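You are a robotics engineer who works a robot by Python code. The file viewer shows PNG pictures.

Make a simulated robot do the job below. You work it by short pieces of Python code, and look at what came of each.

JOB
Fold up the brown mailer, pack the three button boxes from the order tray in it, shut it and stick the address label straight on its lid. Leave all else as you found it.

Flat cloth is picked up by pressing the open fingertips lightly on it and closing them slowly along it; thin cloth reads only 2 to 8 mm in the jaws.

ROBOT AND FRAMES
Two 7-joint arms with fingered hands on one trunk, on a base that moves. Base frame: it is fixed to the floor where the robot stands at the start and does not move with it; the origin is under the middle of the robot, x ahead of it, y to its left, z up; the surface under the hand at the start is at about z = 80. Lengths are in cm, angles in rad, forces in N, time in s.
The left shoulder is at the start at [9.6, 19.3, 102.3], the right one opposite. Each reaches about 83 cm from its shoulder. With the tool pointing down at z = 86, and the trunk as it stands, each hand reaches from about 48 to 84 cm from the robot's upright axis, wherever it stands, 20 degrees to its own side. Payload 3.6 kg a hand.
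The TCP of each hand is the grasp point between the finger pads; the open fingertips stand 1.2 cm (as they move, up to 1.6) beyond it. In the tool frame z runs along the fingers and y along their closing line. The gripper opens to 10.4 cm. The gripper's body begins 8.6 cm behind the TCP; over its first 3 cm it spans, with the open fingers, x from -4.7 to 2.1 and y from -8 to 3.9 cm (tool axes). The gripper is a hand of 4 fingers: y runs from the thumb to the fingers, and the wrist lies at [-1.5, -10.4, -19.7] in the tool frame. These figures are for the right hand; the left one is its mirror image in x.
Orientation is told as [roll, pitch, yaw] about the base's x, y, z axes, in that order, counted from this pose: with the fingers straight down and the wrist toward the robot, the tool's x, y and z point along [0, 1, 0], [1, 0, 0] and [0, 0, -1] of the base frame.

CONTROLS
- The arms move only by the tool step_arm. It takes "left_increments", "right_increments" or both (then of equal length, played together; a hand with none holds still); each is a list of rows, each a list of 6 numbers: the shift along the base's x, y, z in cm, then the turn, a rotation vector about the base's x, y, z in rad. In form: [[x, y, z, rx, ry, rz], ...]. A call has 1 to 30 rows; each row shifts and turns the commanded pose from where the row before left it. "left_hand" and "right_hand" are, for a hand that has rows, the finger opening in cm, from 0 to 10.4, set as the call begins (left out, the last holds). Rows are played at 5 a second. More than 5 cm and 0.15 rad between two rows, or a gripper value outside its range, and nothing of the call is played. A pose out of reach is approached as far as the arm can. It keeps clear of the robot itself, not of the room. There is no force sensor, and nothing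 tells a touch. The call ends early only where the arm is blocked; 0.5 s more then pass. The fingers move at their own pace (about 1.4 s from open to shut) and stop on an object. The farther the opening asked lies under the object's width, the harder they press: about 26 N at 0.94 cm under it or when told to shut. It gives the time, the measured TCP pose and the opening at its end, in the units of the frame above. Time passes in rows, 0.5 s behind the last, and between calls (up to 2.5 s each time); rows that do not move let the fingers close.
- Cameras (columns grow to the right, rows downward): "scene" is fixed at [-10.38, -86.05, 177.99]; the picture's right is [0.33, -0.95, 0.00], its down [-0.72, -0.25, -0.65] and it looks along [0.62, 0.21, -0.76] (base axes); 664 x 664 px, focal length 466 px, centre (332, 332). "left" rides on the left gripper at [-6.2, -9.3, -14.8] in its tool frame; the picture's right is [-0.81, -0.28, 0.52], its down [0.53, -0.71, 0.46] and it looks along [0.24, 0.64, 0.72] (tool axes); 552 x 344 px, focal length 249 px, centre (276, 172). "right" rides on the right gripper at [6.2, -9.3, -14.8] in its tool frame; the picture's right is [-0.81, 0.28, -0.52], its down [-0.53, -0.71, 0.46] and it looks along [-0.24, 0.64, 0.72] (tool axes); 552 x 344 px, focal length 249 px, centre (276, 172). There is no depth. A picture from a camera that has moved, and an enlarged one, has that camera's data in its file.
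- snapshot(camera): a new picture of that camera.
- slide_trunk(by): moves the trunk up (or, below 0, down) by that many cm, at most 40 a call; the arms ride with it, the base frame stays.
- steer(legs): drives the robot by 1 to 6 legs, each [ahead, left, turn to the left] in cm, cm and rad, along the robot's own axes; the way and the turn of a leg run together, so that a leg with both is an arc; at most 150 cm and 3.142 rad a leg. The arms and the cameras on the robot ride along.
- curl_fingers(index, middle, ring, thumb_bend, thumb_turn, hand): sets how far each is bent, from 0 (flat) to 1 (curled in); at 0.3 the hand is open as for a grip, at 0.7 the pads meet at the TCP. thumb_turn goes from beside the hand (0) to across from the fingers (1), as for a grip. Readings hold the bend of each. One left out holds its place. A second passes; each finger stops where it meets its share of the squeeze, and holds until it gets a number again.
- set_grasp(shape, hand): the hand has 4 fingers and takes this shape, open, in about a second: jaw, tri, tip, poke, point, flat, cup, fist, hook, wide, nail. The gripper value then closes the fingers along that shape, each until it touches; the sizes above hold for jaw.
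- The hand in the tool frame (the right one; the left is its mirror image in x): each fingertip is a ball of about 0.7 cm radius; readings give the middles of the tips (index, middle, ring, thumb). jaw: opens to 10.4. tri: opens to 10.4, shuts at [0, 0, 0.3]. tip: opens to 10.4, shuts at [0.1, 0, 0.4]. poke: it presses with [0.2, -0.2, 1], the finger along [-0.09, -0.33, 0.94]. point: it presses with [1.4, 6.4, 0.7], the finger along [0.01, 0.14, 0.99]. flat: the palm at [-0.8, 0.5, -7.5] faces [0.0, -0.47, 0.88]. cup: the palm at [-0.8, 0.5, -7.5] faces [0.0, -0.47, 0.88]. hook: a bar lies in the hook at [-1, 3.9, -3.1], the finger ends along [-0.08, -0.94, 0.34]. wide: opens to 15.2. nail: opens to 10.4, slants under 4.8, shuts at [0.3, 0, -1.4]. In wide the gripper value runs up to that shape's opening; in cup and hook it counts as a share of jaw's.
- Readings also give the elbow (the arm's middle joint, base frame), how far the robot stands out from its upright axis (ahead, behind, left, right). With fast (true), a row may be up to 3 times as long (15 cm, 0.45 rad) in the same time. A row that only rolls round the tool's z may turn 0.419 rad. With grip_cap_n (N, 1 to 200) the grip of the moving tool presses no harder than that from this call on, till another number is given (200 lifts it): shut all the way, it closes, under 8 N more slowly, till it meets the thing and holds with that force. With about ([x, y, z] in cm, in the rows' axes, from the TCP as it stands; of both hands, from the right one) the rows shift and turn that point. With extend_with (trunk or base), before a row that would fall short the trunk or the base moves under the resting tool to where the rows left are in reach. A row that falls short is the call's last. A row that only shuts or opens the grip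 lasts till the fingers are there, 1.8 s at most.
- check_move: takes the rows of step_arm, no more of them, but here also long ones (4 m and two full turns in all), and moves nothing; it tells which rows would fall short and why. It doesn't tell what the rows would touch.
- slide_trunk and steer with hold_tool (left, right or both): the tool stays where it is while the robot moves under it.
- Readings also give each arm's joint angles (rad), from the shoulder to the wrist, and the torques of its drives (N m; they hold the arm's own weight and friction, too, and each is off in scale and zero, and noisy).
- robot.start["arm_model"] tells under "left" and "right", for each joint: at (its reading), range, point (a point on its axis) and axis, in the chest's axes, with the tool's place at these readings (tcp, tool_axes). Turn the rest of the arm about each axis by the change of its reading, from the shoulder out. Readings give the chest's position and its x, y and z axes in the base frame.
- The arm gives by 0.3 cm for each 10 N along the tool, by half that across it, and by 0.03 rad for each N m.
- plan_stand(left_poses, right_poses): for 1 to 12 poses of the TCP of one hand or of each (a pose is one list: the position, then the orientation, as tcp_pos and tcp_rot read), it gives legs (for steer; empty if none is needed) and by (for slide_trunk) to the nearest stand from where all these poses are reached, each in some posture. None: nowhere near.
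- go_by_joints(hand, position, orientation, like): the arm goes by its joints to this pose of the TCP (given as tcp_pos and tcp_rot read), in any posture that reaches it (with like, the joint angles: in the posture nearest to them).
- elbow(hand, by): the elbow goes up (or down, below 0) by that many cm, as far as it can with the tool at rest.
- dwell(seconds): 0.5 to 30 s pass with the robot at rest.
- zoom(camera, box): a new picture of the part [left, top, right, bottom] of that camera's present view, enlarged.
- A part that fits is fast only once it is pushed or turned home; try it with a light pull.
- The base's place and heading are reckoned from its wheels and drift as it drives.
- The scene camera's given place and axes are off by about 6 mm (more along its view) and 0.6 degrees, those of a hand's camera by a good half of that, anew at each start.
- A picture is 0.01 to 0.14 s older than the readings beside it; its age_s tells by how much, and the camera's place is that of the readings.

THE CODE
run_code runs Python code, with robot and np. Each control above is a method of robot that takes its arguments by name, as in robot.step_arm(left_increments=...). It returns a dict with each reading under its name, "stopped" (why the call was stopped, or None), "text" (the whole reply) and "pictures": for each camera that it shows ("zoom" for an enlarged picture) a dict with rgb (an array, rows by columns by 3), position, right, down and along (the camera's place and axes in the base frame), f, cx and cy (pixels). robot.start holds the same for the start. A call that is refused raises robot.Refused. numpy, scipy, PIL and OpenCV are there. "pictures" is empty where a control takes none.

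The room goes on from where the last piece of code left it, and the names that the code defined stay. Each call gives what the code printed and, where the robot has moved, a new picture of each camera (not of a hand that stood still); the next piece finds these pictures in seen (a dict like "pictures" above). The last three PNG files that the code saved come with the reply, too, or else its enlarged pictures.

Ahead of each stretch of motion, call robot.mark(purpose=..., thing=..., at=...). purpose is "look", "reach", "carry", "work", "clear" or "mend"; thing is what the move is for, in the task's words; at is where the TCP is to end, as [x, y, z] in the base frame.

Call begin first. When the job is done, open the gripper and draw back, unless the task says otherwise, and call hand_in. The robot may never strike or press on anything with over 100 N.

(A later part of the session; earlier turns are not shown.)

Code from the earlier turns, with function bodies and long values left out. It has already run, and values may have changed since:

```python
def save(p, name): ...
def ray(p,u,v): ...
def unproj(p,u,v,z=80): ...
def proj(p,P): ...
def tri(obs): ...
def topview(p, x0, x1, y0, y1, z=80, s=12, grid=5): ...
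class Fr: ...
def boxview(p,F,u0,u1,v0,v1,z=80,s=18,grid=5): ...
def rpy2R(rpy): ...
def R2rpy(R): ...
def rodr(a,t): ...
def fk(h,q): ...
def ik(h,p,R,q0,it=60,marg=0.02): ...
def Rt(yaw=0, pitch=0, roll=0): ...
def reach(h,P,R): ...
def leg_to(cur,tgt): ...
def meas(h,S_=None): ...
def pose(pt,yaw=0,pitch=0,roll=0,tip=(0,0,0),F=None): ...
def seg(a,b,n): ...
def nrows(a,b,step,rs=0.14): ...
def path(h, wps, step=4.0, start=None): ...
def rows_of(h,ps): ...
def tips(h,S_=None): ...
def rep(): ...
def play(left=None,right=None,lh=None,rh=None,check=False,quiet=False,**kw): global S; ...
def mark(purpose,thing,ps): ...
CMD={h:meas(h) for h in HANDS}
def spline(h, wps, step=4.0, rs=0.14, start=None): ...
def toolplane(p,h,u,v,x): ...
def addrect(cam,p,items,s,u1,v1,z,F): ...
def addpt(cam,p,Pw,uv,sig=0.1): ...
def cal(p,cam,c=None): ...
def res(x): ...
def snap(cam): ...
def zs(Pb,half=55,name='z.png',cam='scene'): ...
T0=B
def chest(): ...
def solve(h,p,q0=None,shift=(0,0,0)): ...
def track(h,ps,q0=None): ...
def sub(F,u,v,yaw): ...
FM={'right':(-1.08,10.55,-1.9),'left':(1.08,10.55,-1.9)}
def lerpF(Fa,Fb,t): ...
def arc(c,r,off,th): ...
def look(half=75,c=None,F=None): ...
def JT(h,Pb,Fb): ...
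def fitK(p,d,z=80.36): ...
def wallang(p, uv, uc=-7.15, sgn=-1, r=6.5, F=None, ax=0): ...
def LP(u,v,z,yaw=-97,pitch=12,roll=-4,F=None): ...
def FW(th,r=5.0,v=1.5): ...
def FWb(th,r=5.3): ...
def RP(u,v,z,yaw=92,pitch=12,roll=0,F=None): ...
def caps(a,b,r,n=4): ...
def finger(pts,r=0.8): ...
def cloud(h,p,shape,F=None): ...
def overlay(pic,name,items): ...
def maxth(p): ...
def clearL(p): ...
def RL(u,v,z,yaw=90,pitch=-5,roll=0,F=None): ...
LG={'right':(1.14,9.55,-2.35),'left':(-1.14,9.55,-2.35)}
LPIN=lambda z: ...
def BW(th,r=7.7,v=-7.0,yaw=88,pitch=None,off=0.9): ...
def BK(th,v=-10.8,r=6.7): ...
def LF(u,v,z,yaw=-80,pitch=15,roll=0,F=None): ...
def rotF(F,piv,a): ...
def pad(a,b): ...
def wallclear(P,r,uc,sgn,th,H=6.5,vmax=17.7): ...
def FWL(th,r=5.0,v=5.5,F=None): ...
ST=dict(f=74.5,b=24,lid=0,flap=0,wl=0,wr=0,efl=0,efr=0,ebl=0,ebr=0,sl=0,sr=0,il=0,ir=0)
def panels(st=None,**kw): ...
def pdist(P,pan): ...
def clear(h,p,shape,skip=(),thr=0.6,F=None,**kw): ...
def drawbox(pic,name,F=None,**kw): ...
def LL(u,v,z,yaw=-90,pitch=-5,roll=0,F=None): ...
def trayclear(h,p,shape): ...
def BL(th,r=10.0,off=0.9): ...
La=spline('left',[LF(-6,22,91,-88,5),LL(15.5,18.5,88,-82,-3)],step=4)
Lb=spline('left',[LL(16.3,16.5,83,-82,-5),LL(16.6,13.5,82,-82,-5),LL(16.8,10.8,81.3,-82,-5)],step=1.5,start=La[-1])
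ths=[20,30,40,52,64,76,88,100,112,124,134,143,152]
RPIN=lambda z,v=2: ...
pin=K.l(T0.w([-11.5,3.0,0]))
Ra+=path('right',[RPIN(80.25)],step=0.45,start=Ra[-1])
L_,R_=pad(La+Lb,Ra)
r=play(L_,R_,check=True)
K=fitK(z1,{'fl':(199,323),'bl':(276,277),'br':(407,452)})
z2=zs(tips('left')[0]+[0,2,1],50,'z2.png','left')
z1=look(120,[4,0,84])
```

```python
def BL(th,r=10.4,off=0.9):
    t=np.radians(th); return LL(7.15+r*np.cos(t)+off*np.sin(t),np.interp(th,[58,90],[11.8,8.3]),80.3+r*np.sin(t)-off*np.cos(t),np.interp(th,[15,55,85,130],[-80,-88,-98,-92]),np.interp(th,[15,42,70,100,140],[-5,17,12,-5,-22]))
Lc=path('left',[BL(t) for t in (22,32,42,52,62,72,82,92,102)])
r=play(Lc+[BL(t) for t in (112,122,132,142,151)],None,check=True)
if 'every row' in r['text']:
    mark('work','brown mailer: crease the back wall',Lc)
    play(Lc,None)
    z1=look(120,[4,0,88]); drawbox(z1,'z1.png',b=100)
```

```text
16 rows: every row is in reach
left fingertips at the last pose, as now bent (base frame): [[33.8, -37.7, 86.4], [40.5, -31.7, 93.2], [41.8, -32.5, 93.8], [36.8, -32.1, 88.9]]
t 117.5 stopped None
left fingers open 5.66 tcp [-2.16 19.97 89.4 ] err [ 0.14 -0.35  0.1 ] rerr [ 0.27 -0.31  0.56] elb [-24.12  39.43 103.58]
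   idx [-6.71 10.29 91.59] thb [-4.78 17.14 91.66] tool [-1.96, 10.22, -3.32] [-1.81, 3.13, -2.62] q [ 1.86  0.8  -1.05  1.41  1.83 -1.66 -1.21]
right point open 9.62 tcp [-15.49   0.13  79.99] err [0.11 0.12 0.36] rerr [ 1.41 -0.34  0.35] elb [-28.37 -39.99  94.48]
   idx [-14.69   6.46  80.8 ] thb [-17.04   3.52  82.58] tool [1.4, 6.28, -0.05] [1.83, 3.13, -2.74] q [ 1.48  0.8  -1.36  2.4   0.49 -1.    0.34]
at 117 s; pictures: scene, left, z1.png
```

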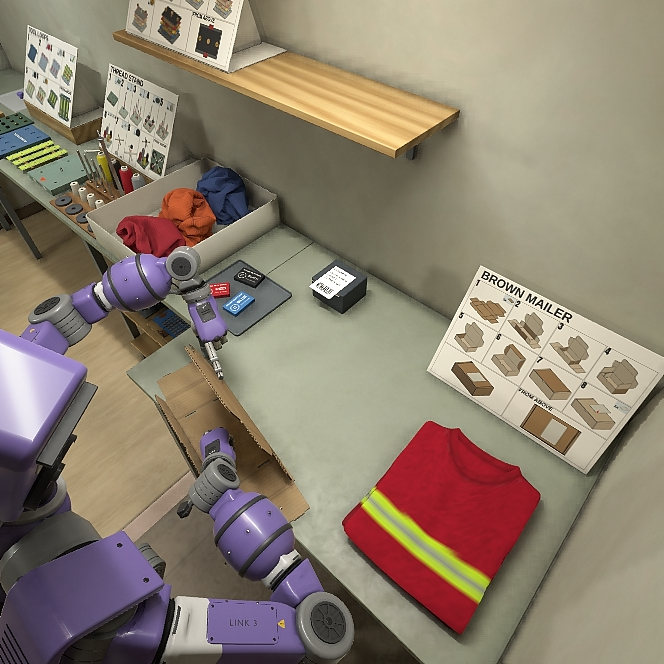

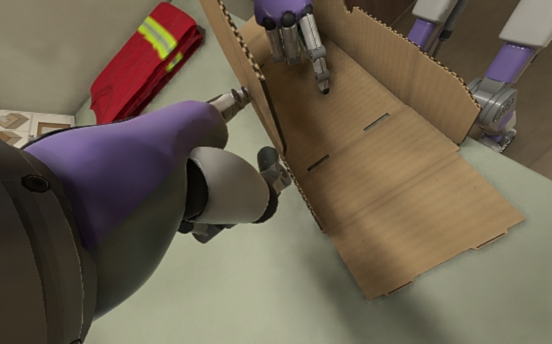

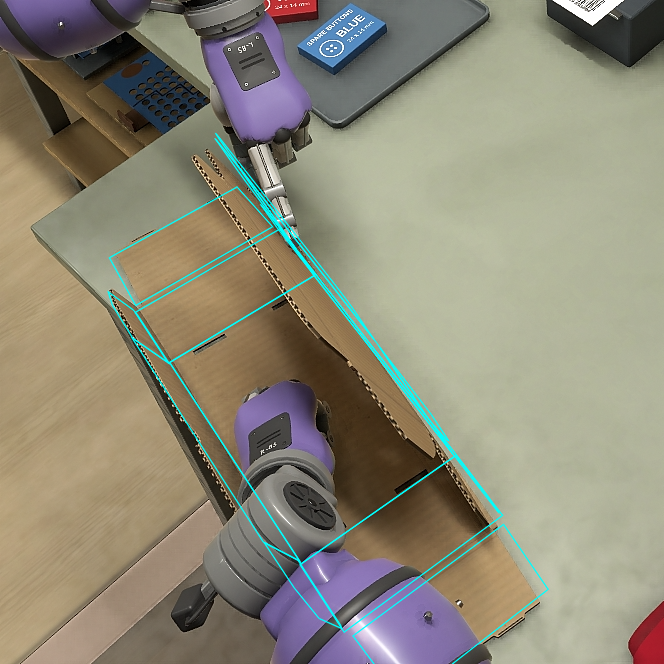

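```python
pl=snap('left')
drawbox(z1,'z1.png',b=98,lid=13); drawbox(pl,'z2.png',b=98,lid=13)
for b in (105,110,115,120): print(b,clear('right',meas('right'),'point',skip=('base',),thr=1.5,b=b,lid=13))
```

```text
105 {'f': (1.3, 37)}
110 {'f': (1.3, 37)}
115 {'f': (1.3, 37), 'lid': (1.0, 12), 'wr': (0.6, 13)}
120 {'f': (1.3, 37), 'lid': (-0.4, 12), 'wr': (-1.0, 13), 'flap': (0.9, 13)}
at 117 s; pictures: z1.png, z2.png
```

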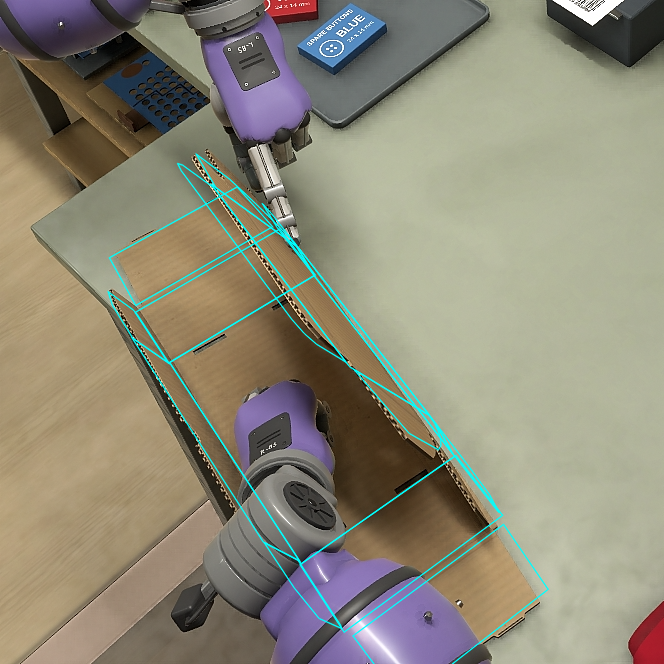

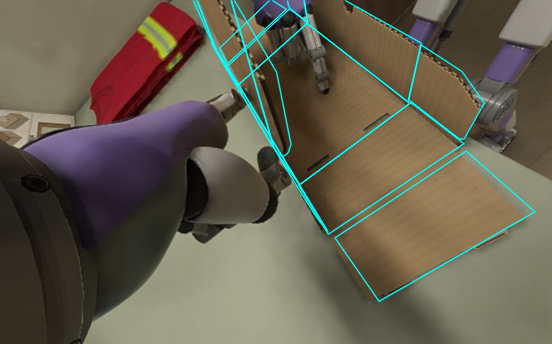

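```python
K=sub(K,0.15,0,np.radians(-0.8))
La=path('left',[BL(110,10.2),BL(118,9.8)])
Rw=path('right',[(RPIN(81.7),0.8),RP(-2,-6,82,76,10,-16),RP(-1.5,-21,83,84,10,-8)],step=4)
for p in Rw: print(clear('right',p,'point',skip=('base',),thr=0.8,b=118,lid=5),end=' ')
print(clear('right',Rw[-1],'point',thr=1.5,b=150,lid=5))
r=play(La+[La[-1]]*len(Rw),[CMD['right']]*len(La)+Rw,check=True)
if 'every row' in r['text']:
    mark('work','brown mailer: crease the back wall',La)
    play(La+[La[-1]]*len(Rw),[CMD['right']]*len(La)+Rw)
    z1=look(120,[0,0,88]); drawbox(z1,'z1.png',b=118,lid=5)
```

```text
{} {} {} {} {} {'wr': (0.5, 11)} {} {} {} {}
11 rows: every row is in reach
left fingertips at the last pose, as now bent (base frame): [[37.1, -40.3, 90.3], [45.6, -34.0, 95.0], [46.9, -34.7, 95.5], [41.5, -34.7, 91.1]]
right fingertips at the last pose, as now bent (base frame): [[18.1, -61.7, 83.0], [14.4, -68.9, 87.8], [15.3, -70.1, 88.3], [15.3, -64.0, 85.0]]
t 120.3 stopped None
left fingers open 5.08 tcp [-4.73 20.7  89.24] err [-0.   -0.12  0.07] rerr [-0.06 -0.04  0.04] elb [-26.1   40.65 103.81]
   idx [-8.08 11.34 89.64] thb [-7.35 17.61 91.11] tool [-1.03, 9.56, -2.55] [-1.81, 3.13, -2.62] q [ 1.85  0.86 -1.07  1.58  1.77 -1.65 -1.09]
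right point open 0.0 tcp [-18.27 -22.91  82.11] err [ 0.15 -0.09  0.  ] rerr [ 0.24 -0.02  0.1 ] elb [-46.08 -50.62 108.99]
   idx [-18.04 -16.55  83.07] thb [-19.72 -19.79  85.08] tool [1.4, 6.28, -0.05] [1.83, 3.13, -2.74] q [ 1.56  1.61 -1.35  2.27  1.99 -0.6  -1.07]
at 120 s; pictures: scene, right, left, z1.png
```

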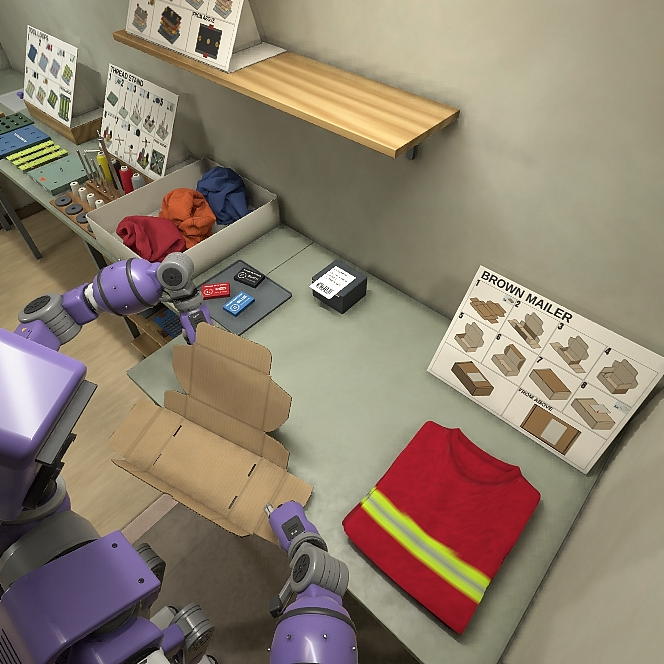

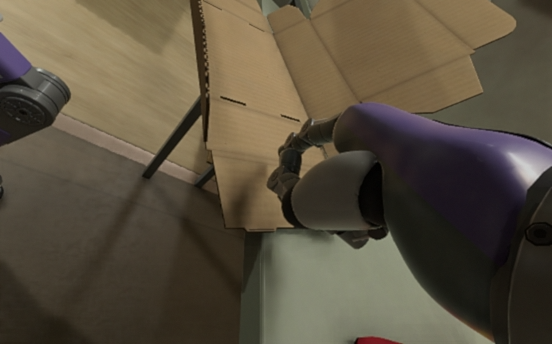

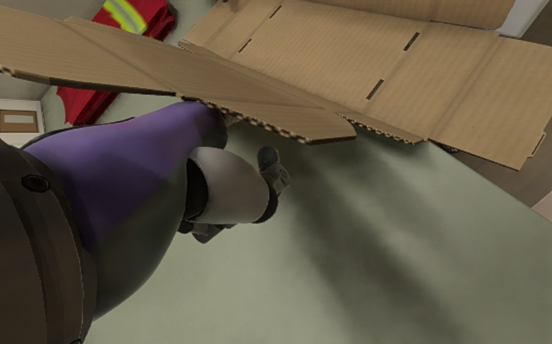

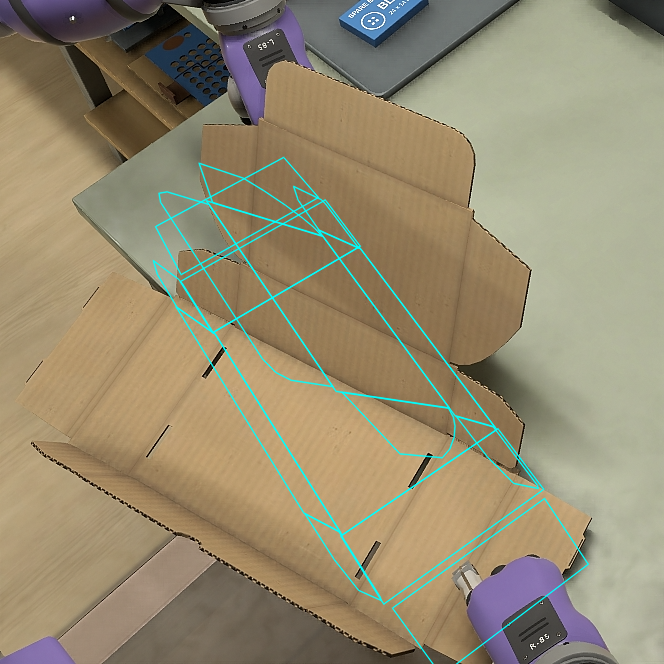

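```python
z1=look(120,[0,0,88]); pl=snap('left'); pr=snap('right')
Q={}
for n,o in {'fl':[(z1,158,441),(pl,411,41)],'bl':[(z1,215,362),(pl,375,89)],'fr':[(z1,368,560),(pl,275,11),(pr,233,100)],'br':[(z1,420,471),(pl,245,46),(pr,290,117)],'lid r':[(z1,473,209),(pr,474,51)],'notch r':[(z1,450,364),(pr,357,98)]}.items():
    X,e=tri(o); Q[n]=T0.l(X); print(n,Q[n],np.round(e,2))
c=(Q['fl']+Q['bl']+Q['fr']+Q['br'])/4; d=(Q['fl']+Q['bl']-Q['fr']-Q['br']); yaw=np.arctan2(-d[0],d[1]); print(c,np.degrees(yaw))
K=sub(T0,c[0],c[1],yaw)
for n in ('lid r','notch r'):
    X=K.l(T0.w(Q[n])); print(n,X,np.degrees(np.arctan2(X[2]-80.3,X[0]-7.15)))
print(K.l(T0.w(tips('left'))),K.l(T0.w(tips('right'))))
```

```text
fl [-26.81  12.11  78.83] [0.12 0.12]
bl [-19.6   13.89  80.12] [0.02 0.02]
fr [-21.83  -8.7   79.67] [0.02 0.11 0.12]
br [-14.58  -6.75  80.94] [0.06 0.13 0.11]
lid r [-2.29 -2.49 99.7 ] [0.08 0.08]
notch r [-8.71 -4.56 87.39] [0.28 0.28]
[-20.7    2.64  79.89] 13.572320752188485
lid r [16.69 -9.31 99.7 ] 63.8086770397769
notch r [ 9.97 -9.81 87.39] 68.3241574163915
[[14.31  5.5  89.64]
 [20.43 12.91 94.98]
 [21.77 12.39 95.56]
 [16.49 11.42 91.11]] [[ -1.92 -19.28  83.07]
 [ -4.35 -26.91  87.79]
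 [ -3.21 -28.04  88.31]
 [ -4.31 -22.03  85.08]]
at 120 s; pictures: z1.png
```

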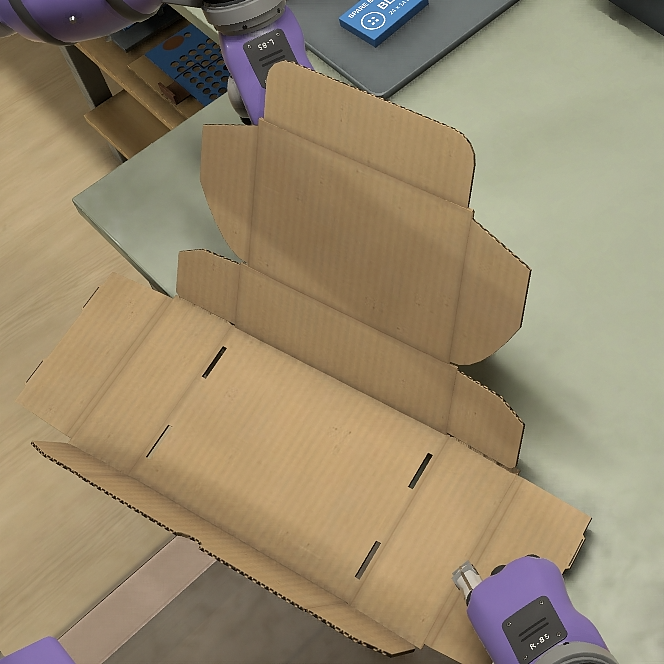

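```python
ST['b']=55
Ra=spline('right',[RP(-8.8,-21.5,83,66,-8,-3),RP(-8.5,-22,79.1,62,-15,0)],step=2)
La=spline('left',[LL(17.5,8,88.8,-105,-8),LL(19.5,14,88,-105,-5),LL(18,21,88,-105,-5),LL(6,24,87,-105,-5)],step=2.5)
for p in La: print(clear('left',p,'long',thr=1.0),trayclear('left',p,'long'),end=' ')
print()
Lb=spline('left',[LP(-3,23.5,84.5,-108,-3),LP(-9,22.5,83,-108,-3),LP(-8.6,22.5,79.3,-108,-3)],step=3,start=La[-1])
K4=sub(T0,-12.6,3.5,0)
Km=rotF(K,[-7.4,-22,0],T0.yaw-K.yaw); print(T0.l(Km.c))
Fs=[lerpF(K,Km,t) for t in np.linspace(0,1,9)]; Fs=[rotF(K,[-7.4,-22,0],(T0.yaw-K.yaw)*t) for t in np.linspace(0,1,9)]
K4=sub(Km,-12.6-T0.l(Km.c)[0],0,0); Fs+=[lerpF(Km,K4,t) for t in (0.33,0.67,1)]
Lc=[LP(-7.45,22.5,79.5,np.interp(i,[0,8],[-108,-88]),-3,F=F) for i,F in enumerate(Fs)]
Rc=[RP(-7.45,-22,79.4,np.interp(i,[0,8],[62,78]),-15,F=F) for i,F in enumerate(Fs)]
for h,ps in (('right',[Ra[-1],Rc[-1]]),('left',[Lb[-1],Lc[-1]])):
    for p in ps:
        P,r_=cloud(h,p,'point',T0); d=np.hypot(np.maximum(-18.4-P[:,0],0),np.maximum(P[:,2]-80.36,0))-r_; print(h,'table',d.min().round(2),d.argmin(),d[:44].min().round(2))
L_,R_=pad(La,Ra); r=play(L_+Lb,R_,check=True)
print([round(float(t[1]),2) for t in track('left',L_+Lb+Lc)][-14:],[round(float(t[1]),2) for t in track('right',Ra+Rc)][-14:])
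```

```text
{'lid': (0.6, 46), 'wl': (-0.5, 3)} (13.9, 88.3) {'wl': (0.8, 3)} (12.3, 88.1) {} (11.2, 87.7) {} (10.5, 87.4) {} (10.7, 87.3) {} (11.5, 87.3) {} (12.3, 87.3) {} (13.1, 87.3) {} (13.8, 87.3) {} (15.1, 87.2) {} (16.9, 87.1) {} (19.1, 86.9) {} (21.7, 86.6) {} (24.4, 86.3) 
[-15.33   1.51   0.  ]
right table 1.84 27 1.84
right table 0.83 51 1.07
left table 10.32 27 10.32
left table 0.42 18 0.42
21 rows: every row is in reach
left fingertips at the last pose, as now bent (base frame): [[17.4, -22.9, 81.7], [24.2, -15.1, 85.3], [25.7, -15.5, 85.7], [19.8, -16.9, 82.2]]
right fingertips at the last pose, as now bent (base frame): [[11.2, -63.4, 79.1], [9.9, -69.0, 86.5], [10.9, -70.1, 87.0], [9.4, -65.0, 82.6]]
[0.0, 0.0, 0.04, 0.03, 0.03, 0.03, 0.03, 0.03, 0.03, 0.03, 0.03, 0.02, 0.02, 0.02] [0.0, 0.0, 0.03, 0.0, 0.0, 0.0, 0.0, 0.0, 0.0, 0.0, 0.0, 0.02, 0.02, 0.02]
at 120 s; pictures: scene
```

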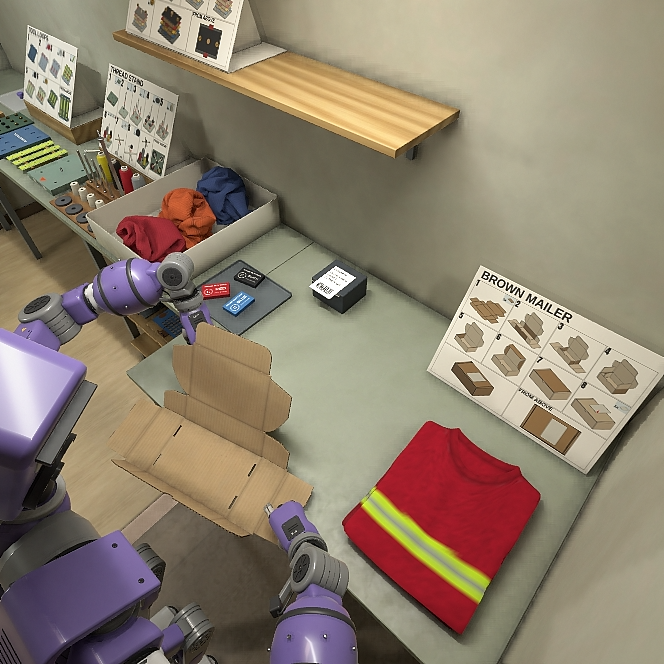

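```python
La=spline('left',[LL(17,5.8,89,-110,-10),LL(20.5,7.5,88.3,-106,-7),LL(21,13,88,-105,-5)],step=1.3)
for p in La: print(clear('left',p,'long',thr=1.0),end=' ')
mark('mend','brown mailer: let it settle on the table',La)
play([CMD['left']]*len(Ra)+La,Ra)
z1=look(120,[0,0,88]); drawbox(z1,'z1.png')
```

```text
{'lid': (0.4, 45), 'wl': (-0.5, 3)} {'wl': (0.9, 3)} {} {} {} {} {} {} {} t 124.0 stopped None
left fingers open 5.08 tcp [-1.85 29.69 86.64] err [ 0.1  -0.2   0.15] rerr [-0.24  0.01  0.06] elb [-28.39  42.83 102.91]
   idx [-3.12 19.98 88.39] thb [-3.74 26.4  88.99] tool [-1.03, 9.56, -2.55] [-1.81, 3.13, -2.62] q [ 1.75  0.96 -0.98  1.31  1.83 -1.6  -1.28]
right point open 0.0 tcp [-24.01 -26.98  80.8 ] err [-0.01 -0.    0.07] rerr [-0.22 -0.12  0.06] elb [-45.16 -50.65 108.47]
   idx [-23.85 -20.75  79.2 ] thb [-24.86 -22.91  82.62] tool [1.4, 6.28, -0.05] [1.83, 3.13, -2.74] q [ 1.53  1.58 -1.22  2.39  1.58 -1.05 -0.57]
at 124 s; pictures: scene, right, left, z1.png
```

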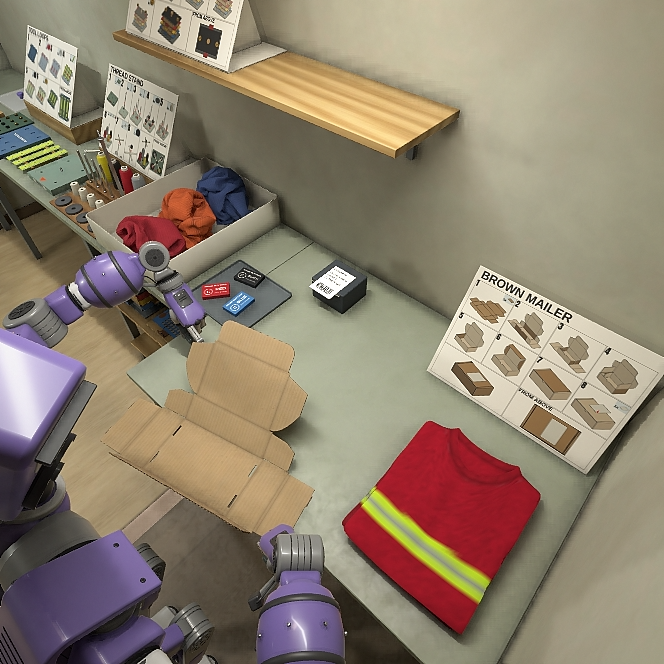

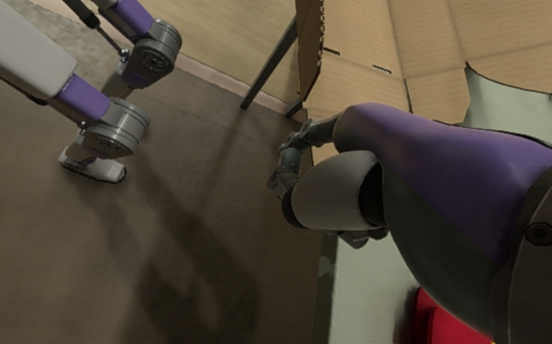

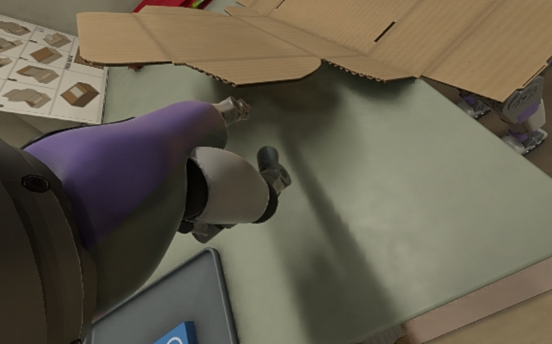

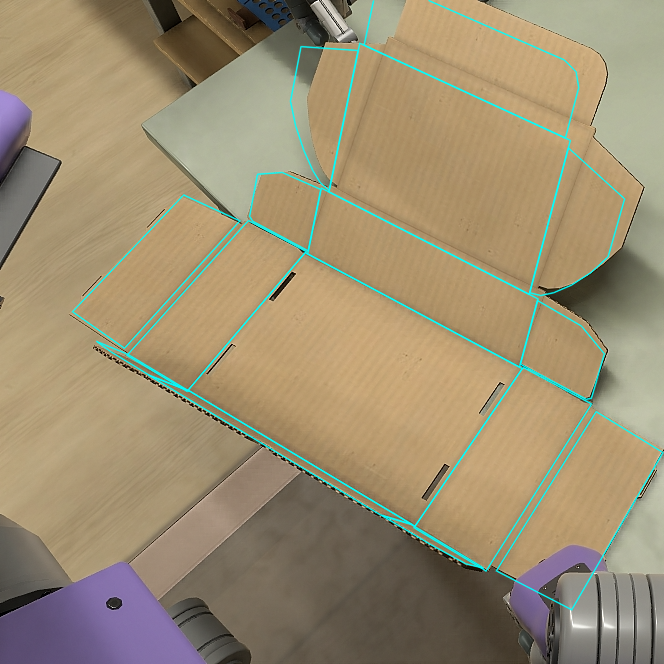

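```python
K=fitK(z1,{'fl':(221,359),'bl':(283,287),'fr':(435,481),'br':(491,399)})
ST.update(b=53,lid=-7)
La=spline('left',[LL(17,21.5,88,-105,-7),LL(3,22.5,86,-106,-10),LL(-8.8,21.5,83,-108,-10),LL(-8.6,21.5,79.5,-108,-10)],step=3)
piv=[-7.45,-22,0]
Fs=[rotF(K,piv,(T0.yaw-K.yaw)*t) for t in np.linspace(0,1,9)]; Km=Fs[-1]
K4=sub(Km,-12.4-T0.l(Km.c)[0],0,0); Fs+=[lerpF(Km,K4,t) for t in (0.33,0.67,1)]
Lc=[LL(-7.5,21.5,79.6,np.interp(i,[0,8],[-108,-86]),np.interp(i,[2,9],[-10,-26]),F=F) for i,F in enumerate(Fs)]
Rc=[RP(-7.45,-22,79.4,np.interp(i,[0,8],[62,78]),-15,F=F) for i,F in enumerate(Fs)]
def tableclear(h,p,shape):
    P,r_=cloud(h,p,shape,T0); d=np.hypot(np.maximum(-18.4-P[:,0],0),np.maximum(P[:,2]-80.16,0))-r_; return round(float(d.min()),1)
print([clear('left',p,'long',thr=0.8) for p in La]); print([tableclear('left',p,'long') for p in Lc],[tableclear('right',p,'point') for p in Rc])
r=play(La+Lc,[CMD['right']]*len(La)+Rc,check=True)
```

```text
K in T0 [-20.76   2.64] yaw 13.95 res 0.09
[{}, {}, {}, {}, {}, {}, {}, {}, {}, {}, {}, {}, {}, {'il': (0.7, 49)}]
[9.3, 8.2, 7.0, 5.8, 4.7, 3.6, 2.6, 1.8, 1.5, 1.6, 1.3, 0.7] [1.7, 1.7, 1.7, 1.7, 1.7, 1.7, 1.7, 1.7, 1.7, 1.7, 1.3, 0.6]
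26 rows: every row is in reach
left fingertips at the last pose, as now bent (base frame): [[32.1, -25.0, 79.8], [36.7, -18.3, 87.2], [38.1, -18.7, 87.8], [33.4, -19.3, 82.8]]
right fingertips at the last pose, as now bent (base frame): [[14.9, -64.7, 79.4], [13.9, -70.4, 86.8], [15.0, -71.4, 87.3], [13.2, -66.4, 82.9]]
at 124 s; pictures: scene
```

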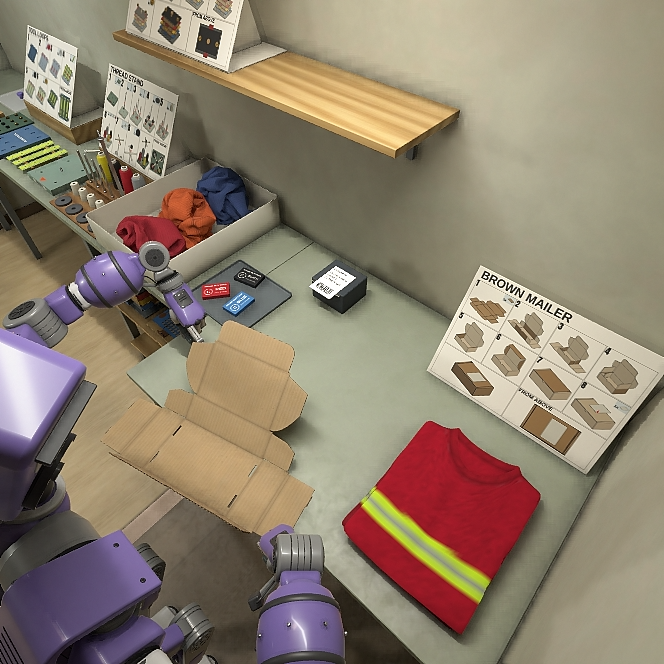

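```python
mark('mend','brown mailer: push it back onto the table',Lc)
play(La+Lc,[CMD['right']]*len(La)+Rc)
z1=look(120,[0,0,88],K4); K=K4; drawbox(z1,'z1.png')
```

```text
t 129.7 stopped None
left fingers open 5.07 tcp [-19.39  32.41  81.77] err [ 0.05 -0.25  0.1 ] rerr [-0.11  0.04 -0.02] elb [-41.91  49.75 105.91]
   idx [-19.98  22.62  79.68] thb [-20.92  28.34  82.76] tool [-1.27, 9.66, -2.37] [-1.81, 3.13, -2.62] q [ 1.46  1.45 -1.    2.17  1.58 -1.38 -0.82]
right point open 0.0 tcp [-19.7  -26.63  81.07] err [0.08 0.11 0.04] rerr [-0.04  0.12 -0.15] elb [-41.5  -50.32 106.29]
   idx [-19.79 -20.4   79.49] thb [-20.7  -22.6   82.91] tool [1.4, 6.28, -0.05] [1.83, 3.13, -2.74] q [ 1.67  1.44 -1.28  2.24  1.63 -1.14 -0.63]
at 130 s; pictures: scene, right, left, z1.png
```

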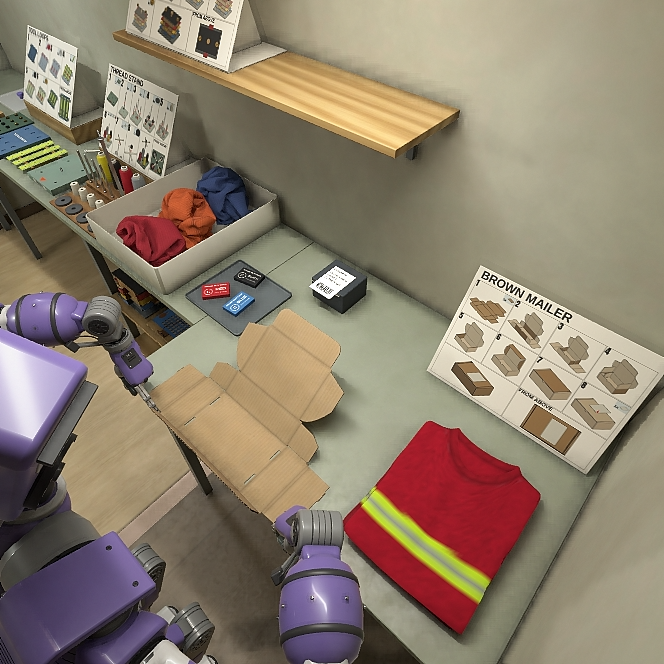

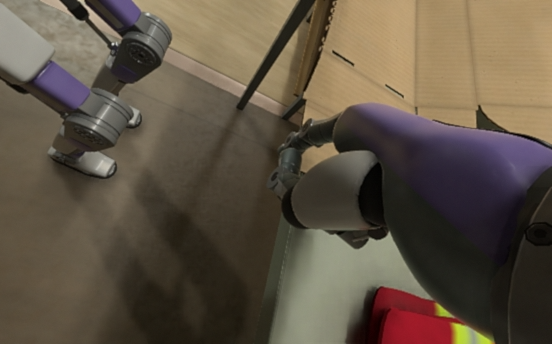

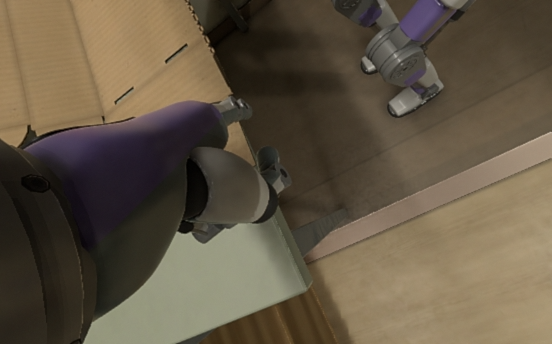

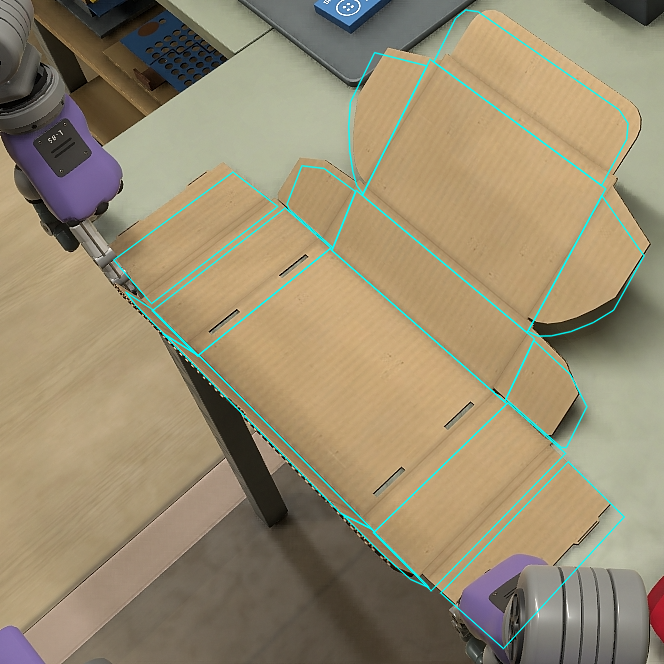

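```python
K=fitK(z1,{'fl':(224,321),'bl':(293,266),'fr':(389,481),'br':(459,415)})
def RF(u,v,z,yaw=88,pitch=12,roll=0,F=None): return pose([u,v,z],yaw,pitch,roll,tip=FM['right'],F=F or K)
for a in [(-2,-5.5,88,12),(-2,-7,88,14),(-1.5,-7,90,14),(-2.3,-6,92,14),(-2,-4,90,15)]:
    p=RF(a[0],a[1],80.9,a[2],a[3]+2)
    print(a,clear('right',p,'flat',thr=0.9,b=149,lid=3),(lambda P,r:(P[:,2]-r)[P[:,1]<-12].min().round(1))(*cloud('right',p,'flat')))
def BL(th,r=9.3,off=0.9):
    t=np.radians(th); return LL(7.15+r*np.cos(t)+off*np.sin(t),np.interp(th,[62,105],[8.5,2.5]),80.3+r*np.sin(t)-off*np.cos(t),np.interp(th,[40,80,130],[-92,-105,-100]),np.interp(th,[40,70,100,145],[15,12,-5,-28]))
for th in [36,48,60,72,84,96,108,120,130,140,150]:
    p=BL(th); print(th,clear('left',p,'long',b=max(th,53),lid=-7 if th<53 else 0,thr=0.5),round(solve('left',p)[1],2))
```

```text
K in T0 [-12.38   3.02] yaw 0.04 res 0.08
(-2, -5.5, 88, 12) {'base': (-0.3, 27), 'f': (-0.5, 40), 'efr': (-0.5, 37), 'ebr': (0.6, 11), 'wr': (0.4, 7)} 81.9
(-2, -7, 88, 14) {'base': (-0.3, 27), 'f': (0.4, 40), 'efr': (-0.6, 40), 'sr': (0.7, 24)} 81.3
(-1.5, -7, 90, 14) {'base': (-0.3, 27), 'f': (0.8, 40), 'efr': (0.1, 40), 'ebr': (0.4, 11), 'sr': (0.7, 24)} 81.4
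(-2.3, -6, 92, 14) {'base': (-0.3, 27), 'f': (-0.2, 40), 'efr': (-0.5, 40), 'ebr': (0.4, 11)} 81.6
(-2, -4, 90, 15) {'base': (-0.3, 27), 'f': (-0.4, 40), 'efr': (-0.3, 37), 'ebr': (0.2, 11), 'wr': (0.2, 11)} 81.4
36 {} 0.0
48 {'lid': (0.2, 49), 'wl': (-0.4, 45)} 0.04
60 {'lid': (-0.1, 49), 'wl': (-0.2, 45)} 0.03
72 {'lid': (-0.1, 52), 'wl': (0.3, 46)} 0.01
84 {'lid': (-0.0, 52)} 0.0
96 {'lid': (-0.0, 52)} 0.0
108 {'lid': (0.0, 52)} 0.0
120 {'lid': (0.1, 52)} 0.0
130 {'lid': (0.1, 52)} 0.03
140 {'lid': (0.1, 52)} 0.0
150 {'lid': (0.1, 52)} 0.0
at 130 s; pictures: none, as the robot has not moved
```

```python
Ra=spline('right',[RP(-8.3,-22.5,82,80,-8),RF(-3,-19,87,88,5)],step=2.5)
Rb=spline('right',[RF(-0.7,-14,84.5,90,12),RF(-1.3,-6.5,82.8,90,13),RF(-1.5,-6.5,81.5,90,13)],step=2.5,start=Ra[-1]); Rb+=path('right',[RF(-1.5,-6.5,79.7,90,13)],step=0.6,start=Rb[-1])
La=spline('left',[LL(-8.3,21.5,83,-88,-20),LL(3,22,86.5,-90,-5),LL(15,20,86.8,-90,3)],step=4)
Lb=spline('left',[LL(15.5,15,86,-92,10),BL(37)],step=2,start=La[-1])
print([clear('left',p,'long',thr=0.5) for p in La+Lb],[trayclear('left',p,'long')[0] for p in La+Lb])
print([clear('right',p,'flat',thr=0.3) for p in [Ra[-1]]+Rb])
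Lc=path('left',[BL(t) for t in (48,60,72,84,96,108,119,130,140,148,153)],start=Lb[-1])
La,Ra=pad(La,Ra); Lb,Rb=pad(Lb,Rb)
r=play(La+Lb+Lc,Ra+Rb,check=True)
```

```text
[{}, {}, {}, {}, {}, {}, {}, {}, {}, {}, {}, {}, {}, {}] [24.4, 21.7, 17.2, 13.2, 9.8, 6.7, 4.4, 3.8, 3.2, 2.7, 2.6, 2.5, 3.2, 4.3]
[{}, {}, {}, {}, {}, {}, {}, {}, {'base': (-0.3, 27), 'efr': (0.2, 40)}, {'base': (-0.9, 27), 'efr': (-0.0, 40)}, {'base': (-0.9, 26), 'f': (0.2, 40), 'efr': (-0.2, 40), 'sr': (-0.0, 30)}]
28 rows: every row is in reach
left fingertips at the last pose, as now bent (base frame): [[31.3, -43.7, 85.4], [37.3, -38.5, 93.2], [38.5, -39.3, 93.8], [33.9, -38.6, 88.7]]
right fingertips at the last pose, as now bent (base frame): [[23.5, -53.9, 76.9], [22.5, -62.3, 81.0], [23.7, -63.3, 81.3], [21.6, -57.2, 78.8]]
at 130 s; pictures: scene
```

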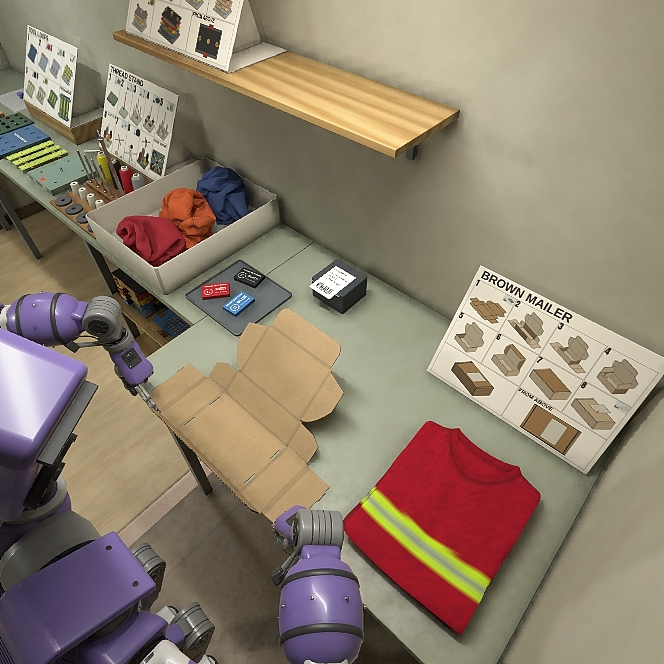

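```python
mark('reach','brown mailer: back wall',Lb)
play(La,Ra,quiet=True)
S=robot.set_grasp(shape='flat',hand='right')
play(Lb,Rb); print(K.l(T0.w(tips('right'))),S['right_joint torques'])
mark('work','brown mailer: crease the back wall',Lc)
play(Lc[:6],None)
z1=look(120,[0,0,88]); drawbox(z1,'z1.png',b=103,lid=5); print(len(Lc))
```

```text
t 135.0 stopped None
left fingers open 5.07 tcp [ 4.25 19.96 80.55] err [ 0.08 -0.14  0.11] rerr [-0.24  0.01  0.18] elb [-23.05  34.85  98.62]
   idx [ 2.84 11.47 85.48] thb [ 2.37 17.69 83.9 ] tool [-1.15, 9.53, -2.51] [-1.81, 3.13, -2.62] q [ 1.68  0.61 -0.92  0.81  1.96 -1.52 -1.55]
right flat open 0.01 tcp [-14.85 -13.24  75.85] err [0.09 0.1  0.37] rerr [ 1.38 -0.28 -0.14] elb [-34.54 -46.61  99.8 ]
   idx [-16.06  -4.4   80.9 ] thb [-18.98  -8.94  81.78] tool [1.2, 9.81, -2.7] [4.11, 5.63, -4.7] q [ 1.48  1.12 -1.3   1.93  2.02 -0.81 -1.19]
[[ -3.69  -7.42  80.9 ]
 [ -1.5   -6.3   80.8 ]
 [  0.82  -7.27  80.93]
 [ -6.61 -11.96  81.78]] [8.49, 3.8, 3.15, 0.63, -0.45, 0.11, 0.14]
t 136.9 stopped None
left fingers open 5.07 tcp [-4.15 14.75 88.55] err [-0.08 -0.11 -0.06] rerr [-0.08 -0.21  0.49] elb [-23.64  38.29 102.87]
   idx [-7.23  5.29 89.53] thb [-6.64 11.69 90.64] tool [-1.1, 9.61, -2.53] [-1.81, 3.13, -2.62] q [ 1.83  0.75 -1.07  1.58  1.74 -1.58 -0.97]
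right flat open 9.62 tcp [-14.76 -13.08  75.94] err [0.18 0.26 0.46] rerr [ 1.96 -0.49  0.15] elb [-34.67 -46.65  99.68]
   idx [-16.06  -4.41  80.75] thb [-18.94  -8.87  81.9 ] tool [1.23, 9.63, -2.42] [4.11, 5.63, -4.7] q [ 1.48  1.13 -1.3   1.93  2.03 -0.81 -1.2 ]
11
at 137 s; pictures: scene, right, left, z1.png
```

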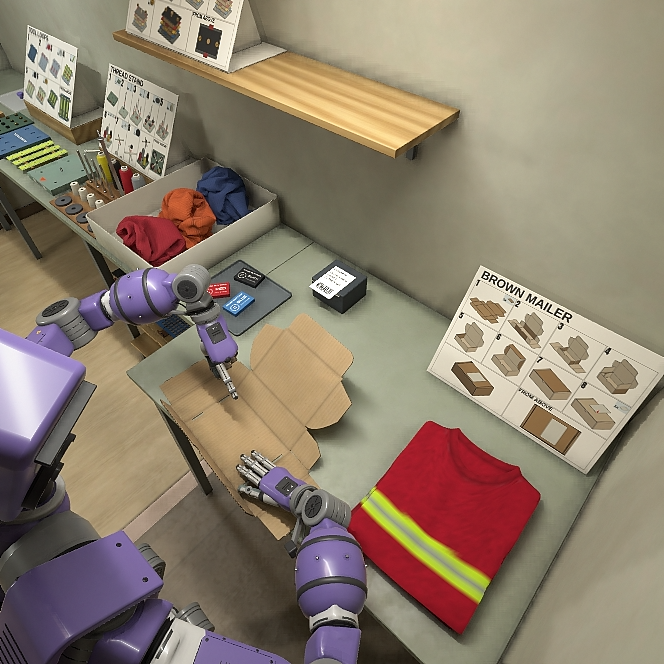

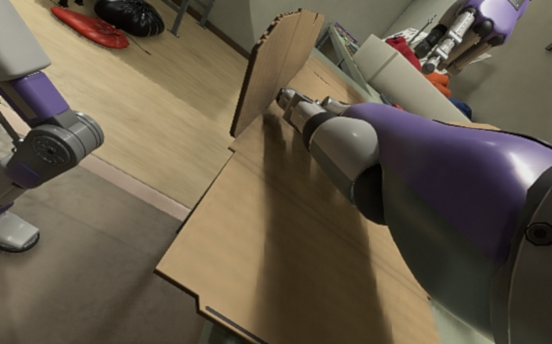

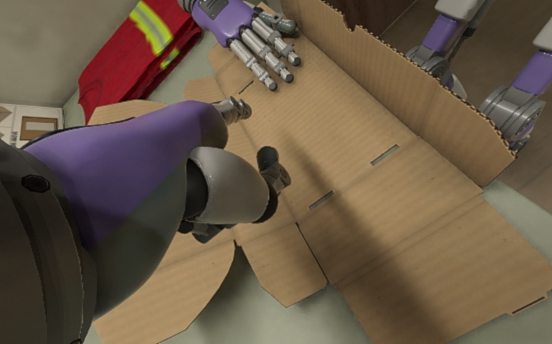

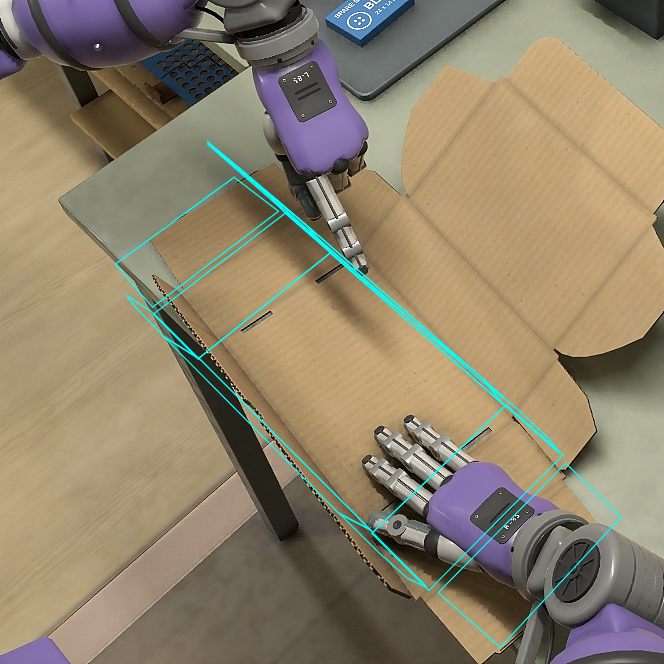

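```python
pl=snap('left'); z1=look(130,[6,0,86])
save(z1,'z1.png'); save(pl,'z2.png')
```

```text
at 137 s; pictures: z1.png, z2.png
```

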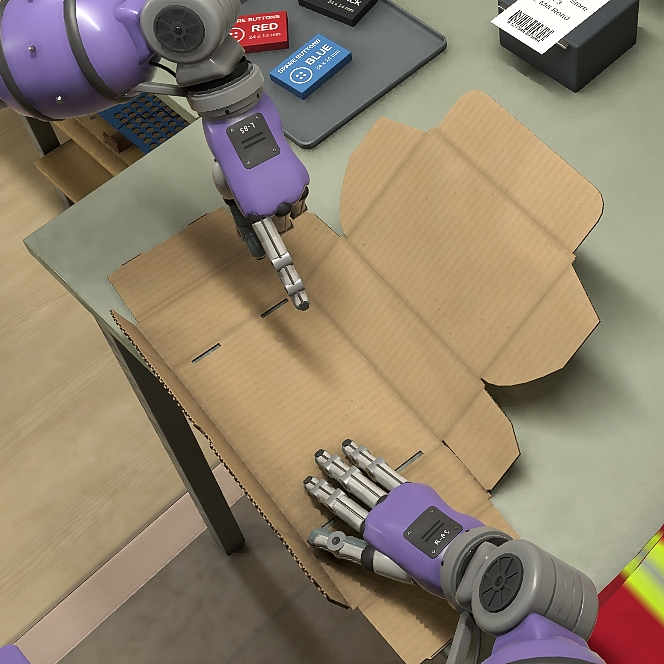

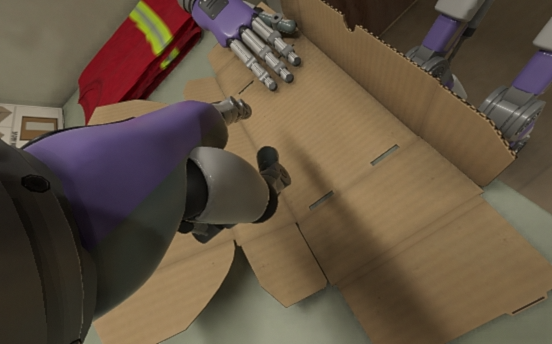

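```python
K=fitK(z1,{'fl':(206,353),'bl':(275,308),(7.15,-11.1):(443,440)})
def ang(pic,uv,b=None):
    out=wallang(pic,uv,uc=7.15,sgn=1); return out
X,e=tri([(z1,343,236),(pl,236,241)]); X=K.l(X); print('notch l',X,e,np.degrees(np.arctan2(X[2]-80.3,X[0]-7.15)))
print(wallang(z1,(420,312),uc=7.15,sgn=1))
def fitang(pic,uv,pan,pt,var,rng,**kw):
    best=None
    for a in np.arange(*rng,0.5):
        o,ex,ey,_=panels(**{**kw,var:a})[pan]; d=np.linalg.norm(proj(pic,K.w(o+pt[0]*ex+pt[1]*ey))-uv)
        if best is None or d<best[1]: best=(float(a),round(float(d),1))
    return best
b=fitang(z1,(482,380),'lid',(-10.2,0),'b',(0,100)); print(b, fitang(z1,(343,236),'lid',(10.2,0),'b',(0,100)))
print(fitang(z1,(576,255),'lid',(-10.2,13.85),'lid',(-50,50),b=b[0]), fitang(z1,(437,128),'lid',(10.2,13.85),'lid',(-50,50),b=b[0]))
print(wallang(z1,(260,510)))
```

```text
K in T0 [-11.42   2.35] yaw -5.98 res 0.12
notch l [12.39 10.48 84.31] [0.007454643590894778, 0.007454643590886149] 37.45707029447812
[(25.8, -0.7), (10.4, 0.2)]
(30.5, 2.3) (39.5, 2.5)
(5.0, 1.2) (2.5, 1.8)
[(72.6, -8.8), (-83.7, -2.5)]
at 137 s; pictures: none, as the robot has not moved
```

```python
ST.update(b=35,lid=3,f=73)
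def BL(th,r=None,off=0.9):
    r=r or np.interp(th,[60,110],[10.4,9.3])
    t=np.radians(th); return LL(7.15+r*np.cos(t)+off*np.sin(t),np.interp(th,[62,108],[10.5,2.5]),80.3+r*np.sin(t)-off*np.cos(t),np.interp(th,[20,55,80,130],[-82,-90,-104,-100]),np.interp(th,[15,42,70,100,145],[-4,16,12,-5,-28]))
La=spline('left',[LL(6,17,89.5,-90,-5),LL(13.5,20,87,-84,-4),LL(15.8,17.8,83.6,-82,-4),LL(16.3,14.3,82.1,-82,-4),LL(16.6,10.5,81.6,-82,-4)],step=2.5)
for b in (35,29): print([clear('left',p,'long',thr=1.5,b=b,lid=0) for p in La])
print([trayclear('left',p,'long') for p in La])
Lc=path('left',[BL(t) for t in (24,34,44,54,64,74,84,96,108,119,130,140,148,153)],start=La[-1])
print(clear('right',meas('right'),'flat',thr=0.9,b=149,lid=3))
r=play(La+Lc,None,check=True)
```

```text
[{}, {}, {}, {}, {}, {}, {}, {}, {}, {}, {}, {}, {}, {}, {'wl': (0.7, 45)}]
[{}, {}, {}, {}, {}, {}, {}, {}, {}, {}, {}, {}, {}, {'wl': (0.9, 48)}, {'wl': (0.1, 45)}]
[(16.1, 88.9), (14.8, 88.9), (13.8, 88.9), (12.6, 88.9), (11.5, 88.9), (10.5, 88.9), (9.0, 88.5), (7.2, 87.8), (5.8, 86.9), (4.5, 85.7), (2.4, 83.8), (1.3, 82.5), (1.3, 81.6), (2.4, 81.2), (3.3, 80.9)]
{'base': (-0.7, 27), 'f': (0.7, 40), 'efr': (0.4, 40), 'ebr': (-0.9, 11), 'sr': (0.6, 18)}
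29 rows: every row is in reach
left fingertips at the last pose, as now bent (base frame): [[32.2, -44.8, 85.5], [38.7, -40.2, 93.2], [39.8, -41.2, 93.8], [35.3, -39.9, 88.7]]
at 137 s; pictures: scene
```

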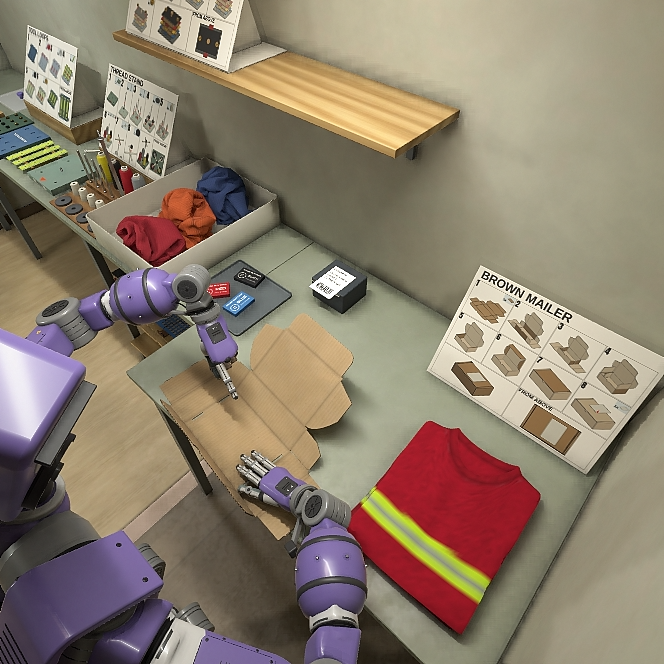

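```python
mark('mend','brown mailer: get under the lid again',La)
play(La,None,quiet=True)
zz=zs(tips('left')[0]+[0,2,1],70,'z2.png','left')
mark('work','brown mailer: crease the back wall',Lc[:4])
play(Lc[:4],None); print(len(Lc))
z1=look(130,[6,0,86]); drawbox(z1,'z1.png',b=57)
```

```text
t 142.4 stopped None
left fingers open 4.48 tcp [ 5.71 19.78 83.72] err [ 0.12 -0.07  0.17] rerr [-0.16 -0.04  0.04] elb [-20.22  31.89 100.87]
   idx [ 3.72 11.69 87.7 ] thb [ 3.67 17.59 87.04] tool [-1.17, 8.98, -1.8] [-1.81, 3.13, -2.62] q [ 1.81  0.51 -0.9   0.61  1.9  -1.67 -1.61]
right flat open 9.62 tcp [-14.86 -12.97  76.16] err [0.09 0.37 0.68] rerr [ 2.01 -0.44 -0.13] elb [-34.74 -46.27  99.46]
   idx [-16.05  -4.44  80.97] thb [-19.01  -8.74  82.13] tool [1.17, 9.48, -2.45] [4.11, 5.63, -4.7] q [ 1.48  1.13 -1.29  1.94  2.03 -0.81 -1.19]
14
at 143 s; pictures: scene, left, z2.png, z1.png
```

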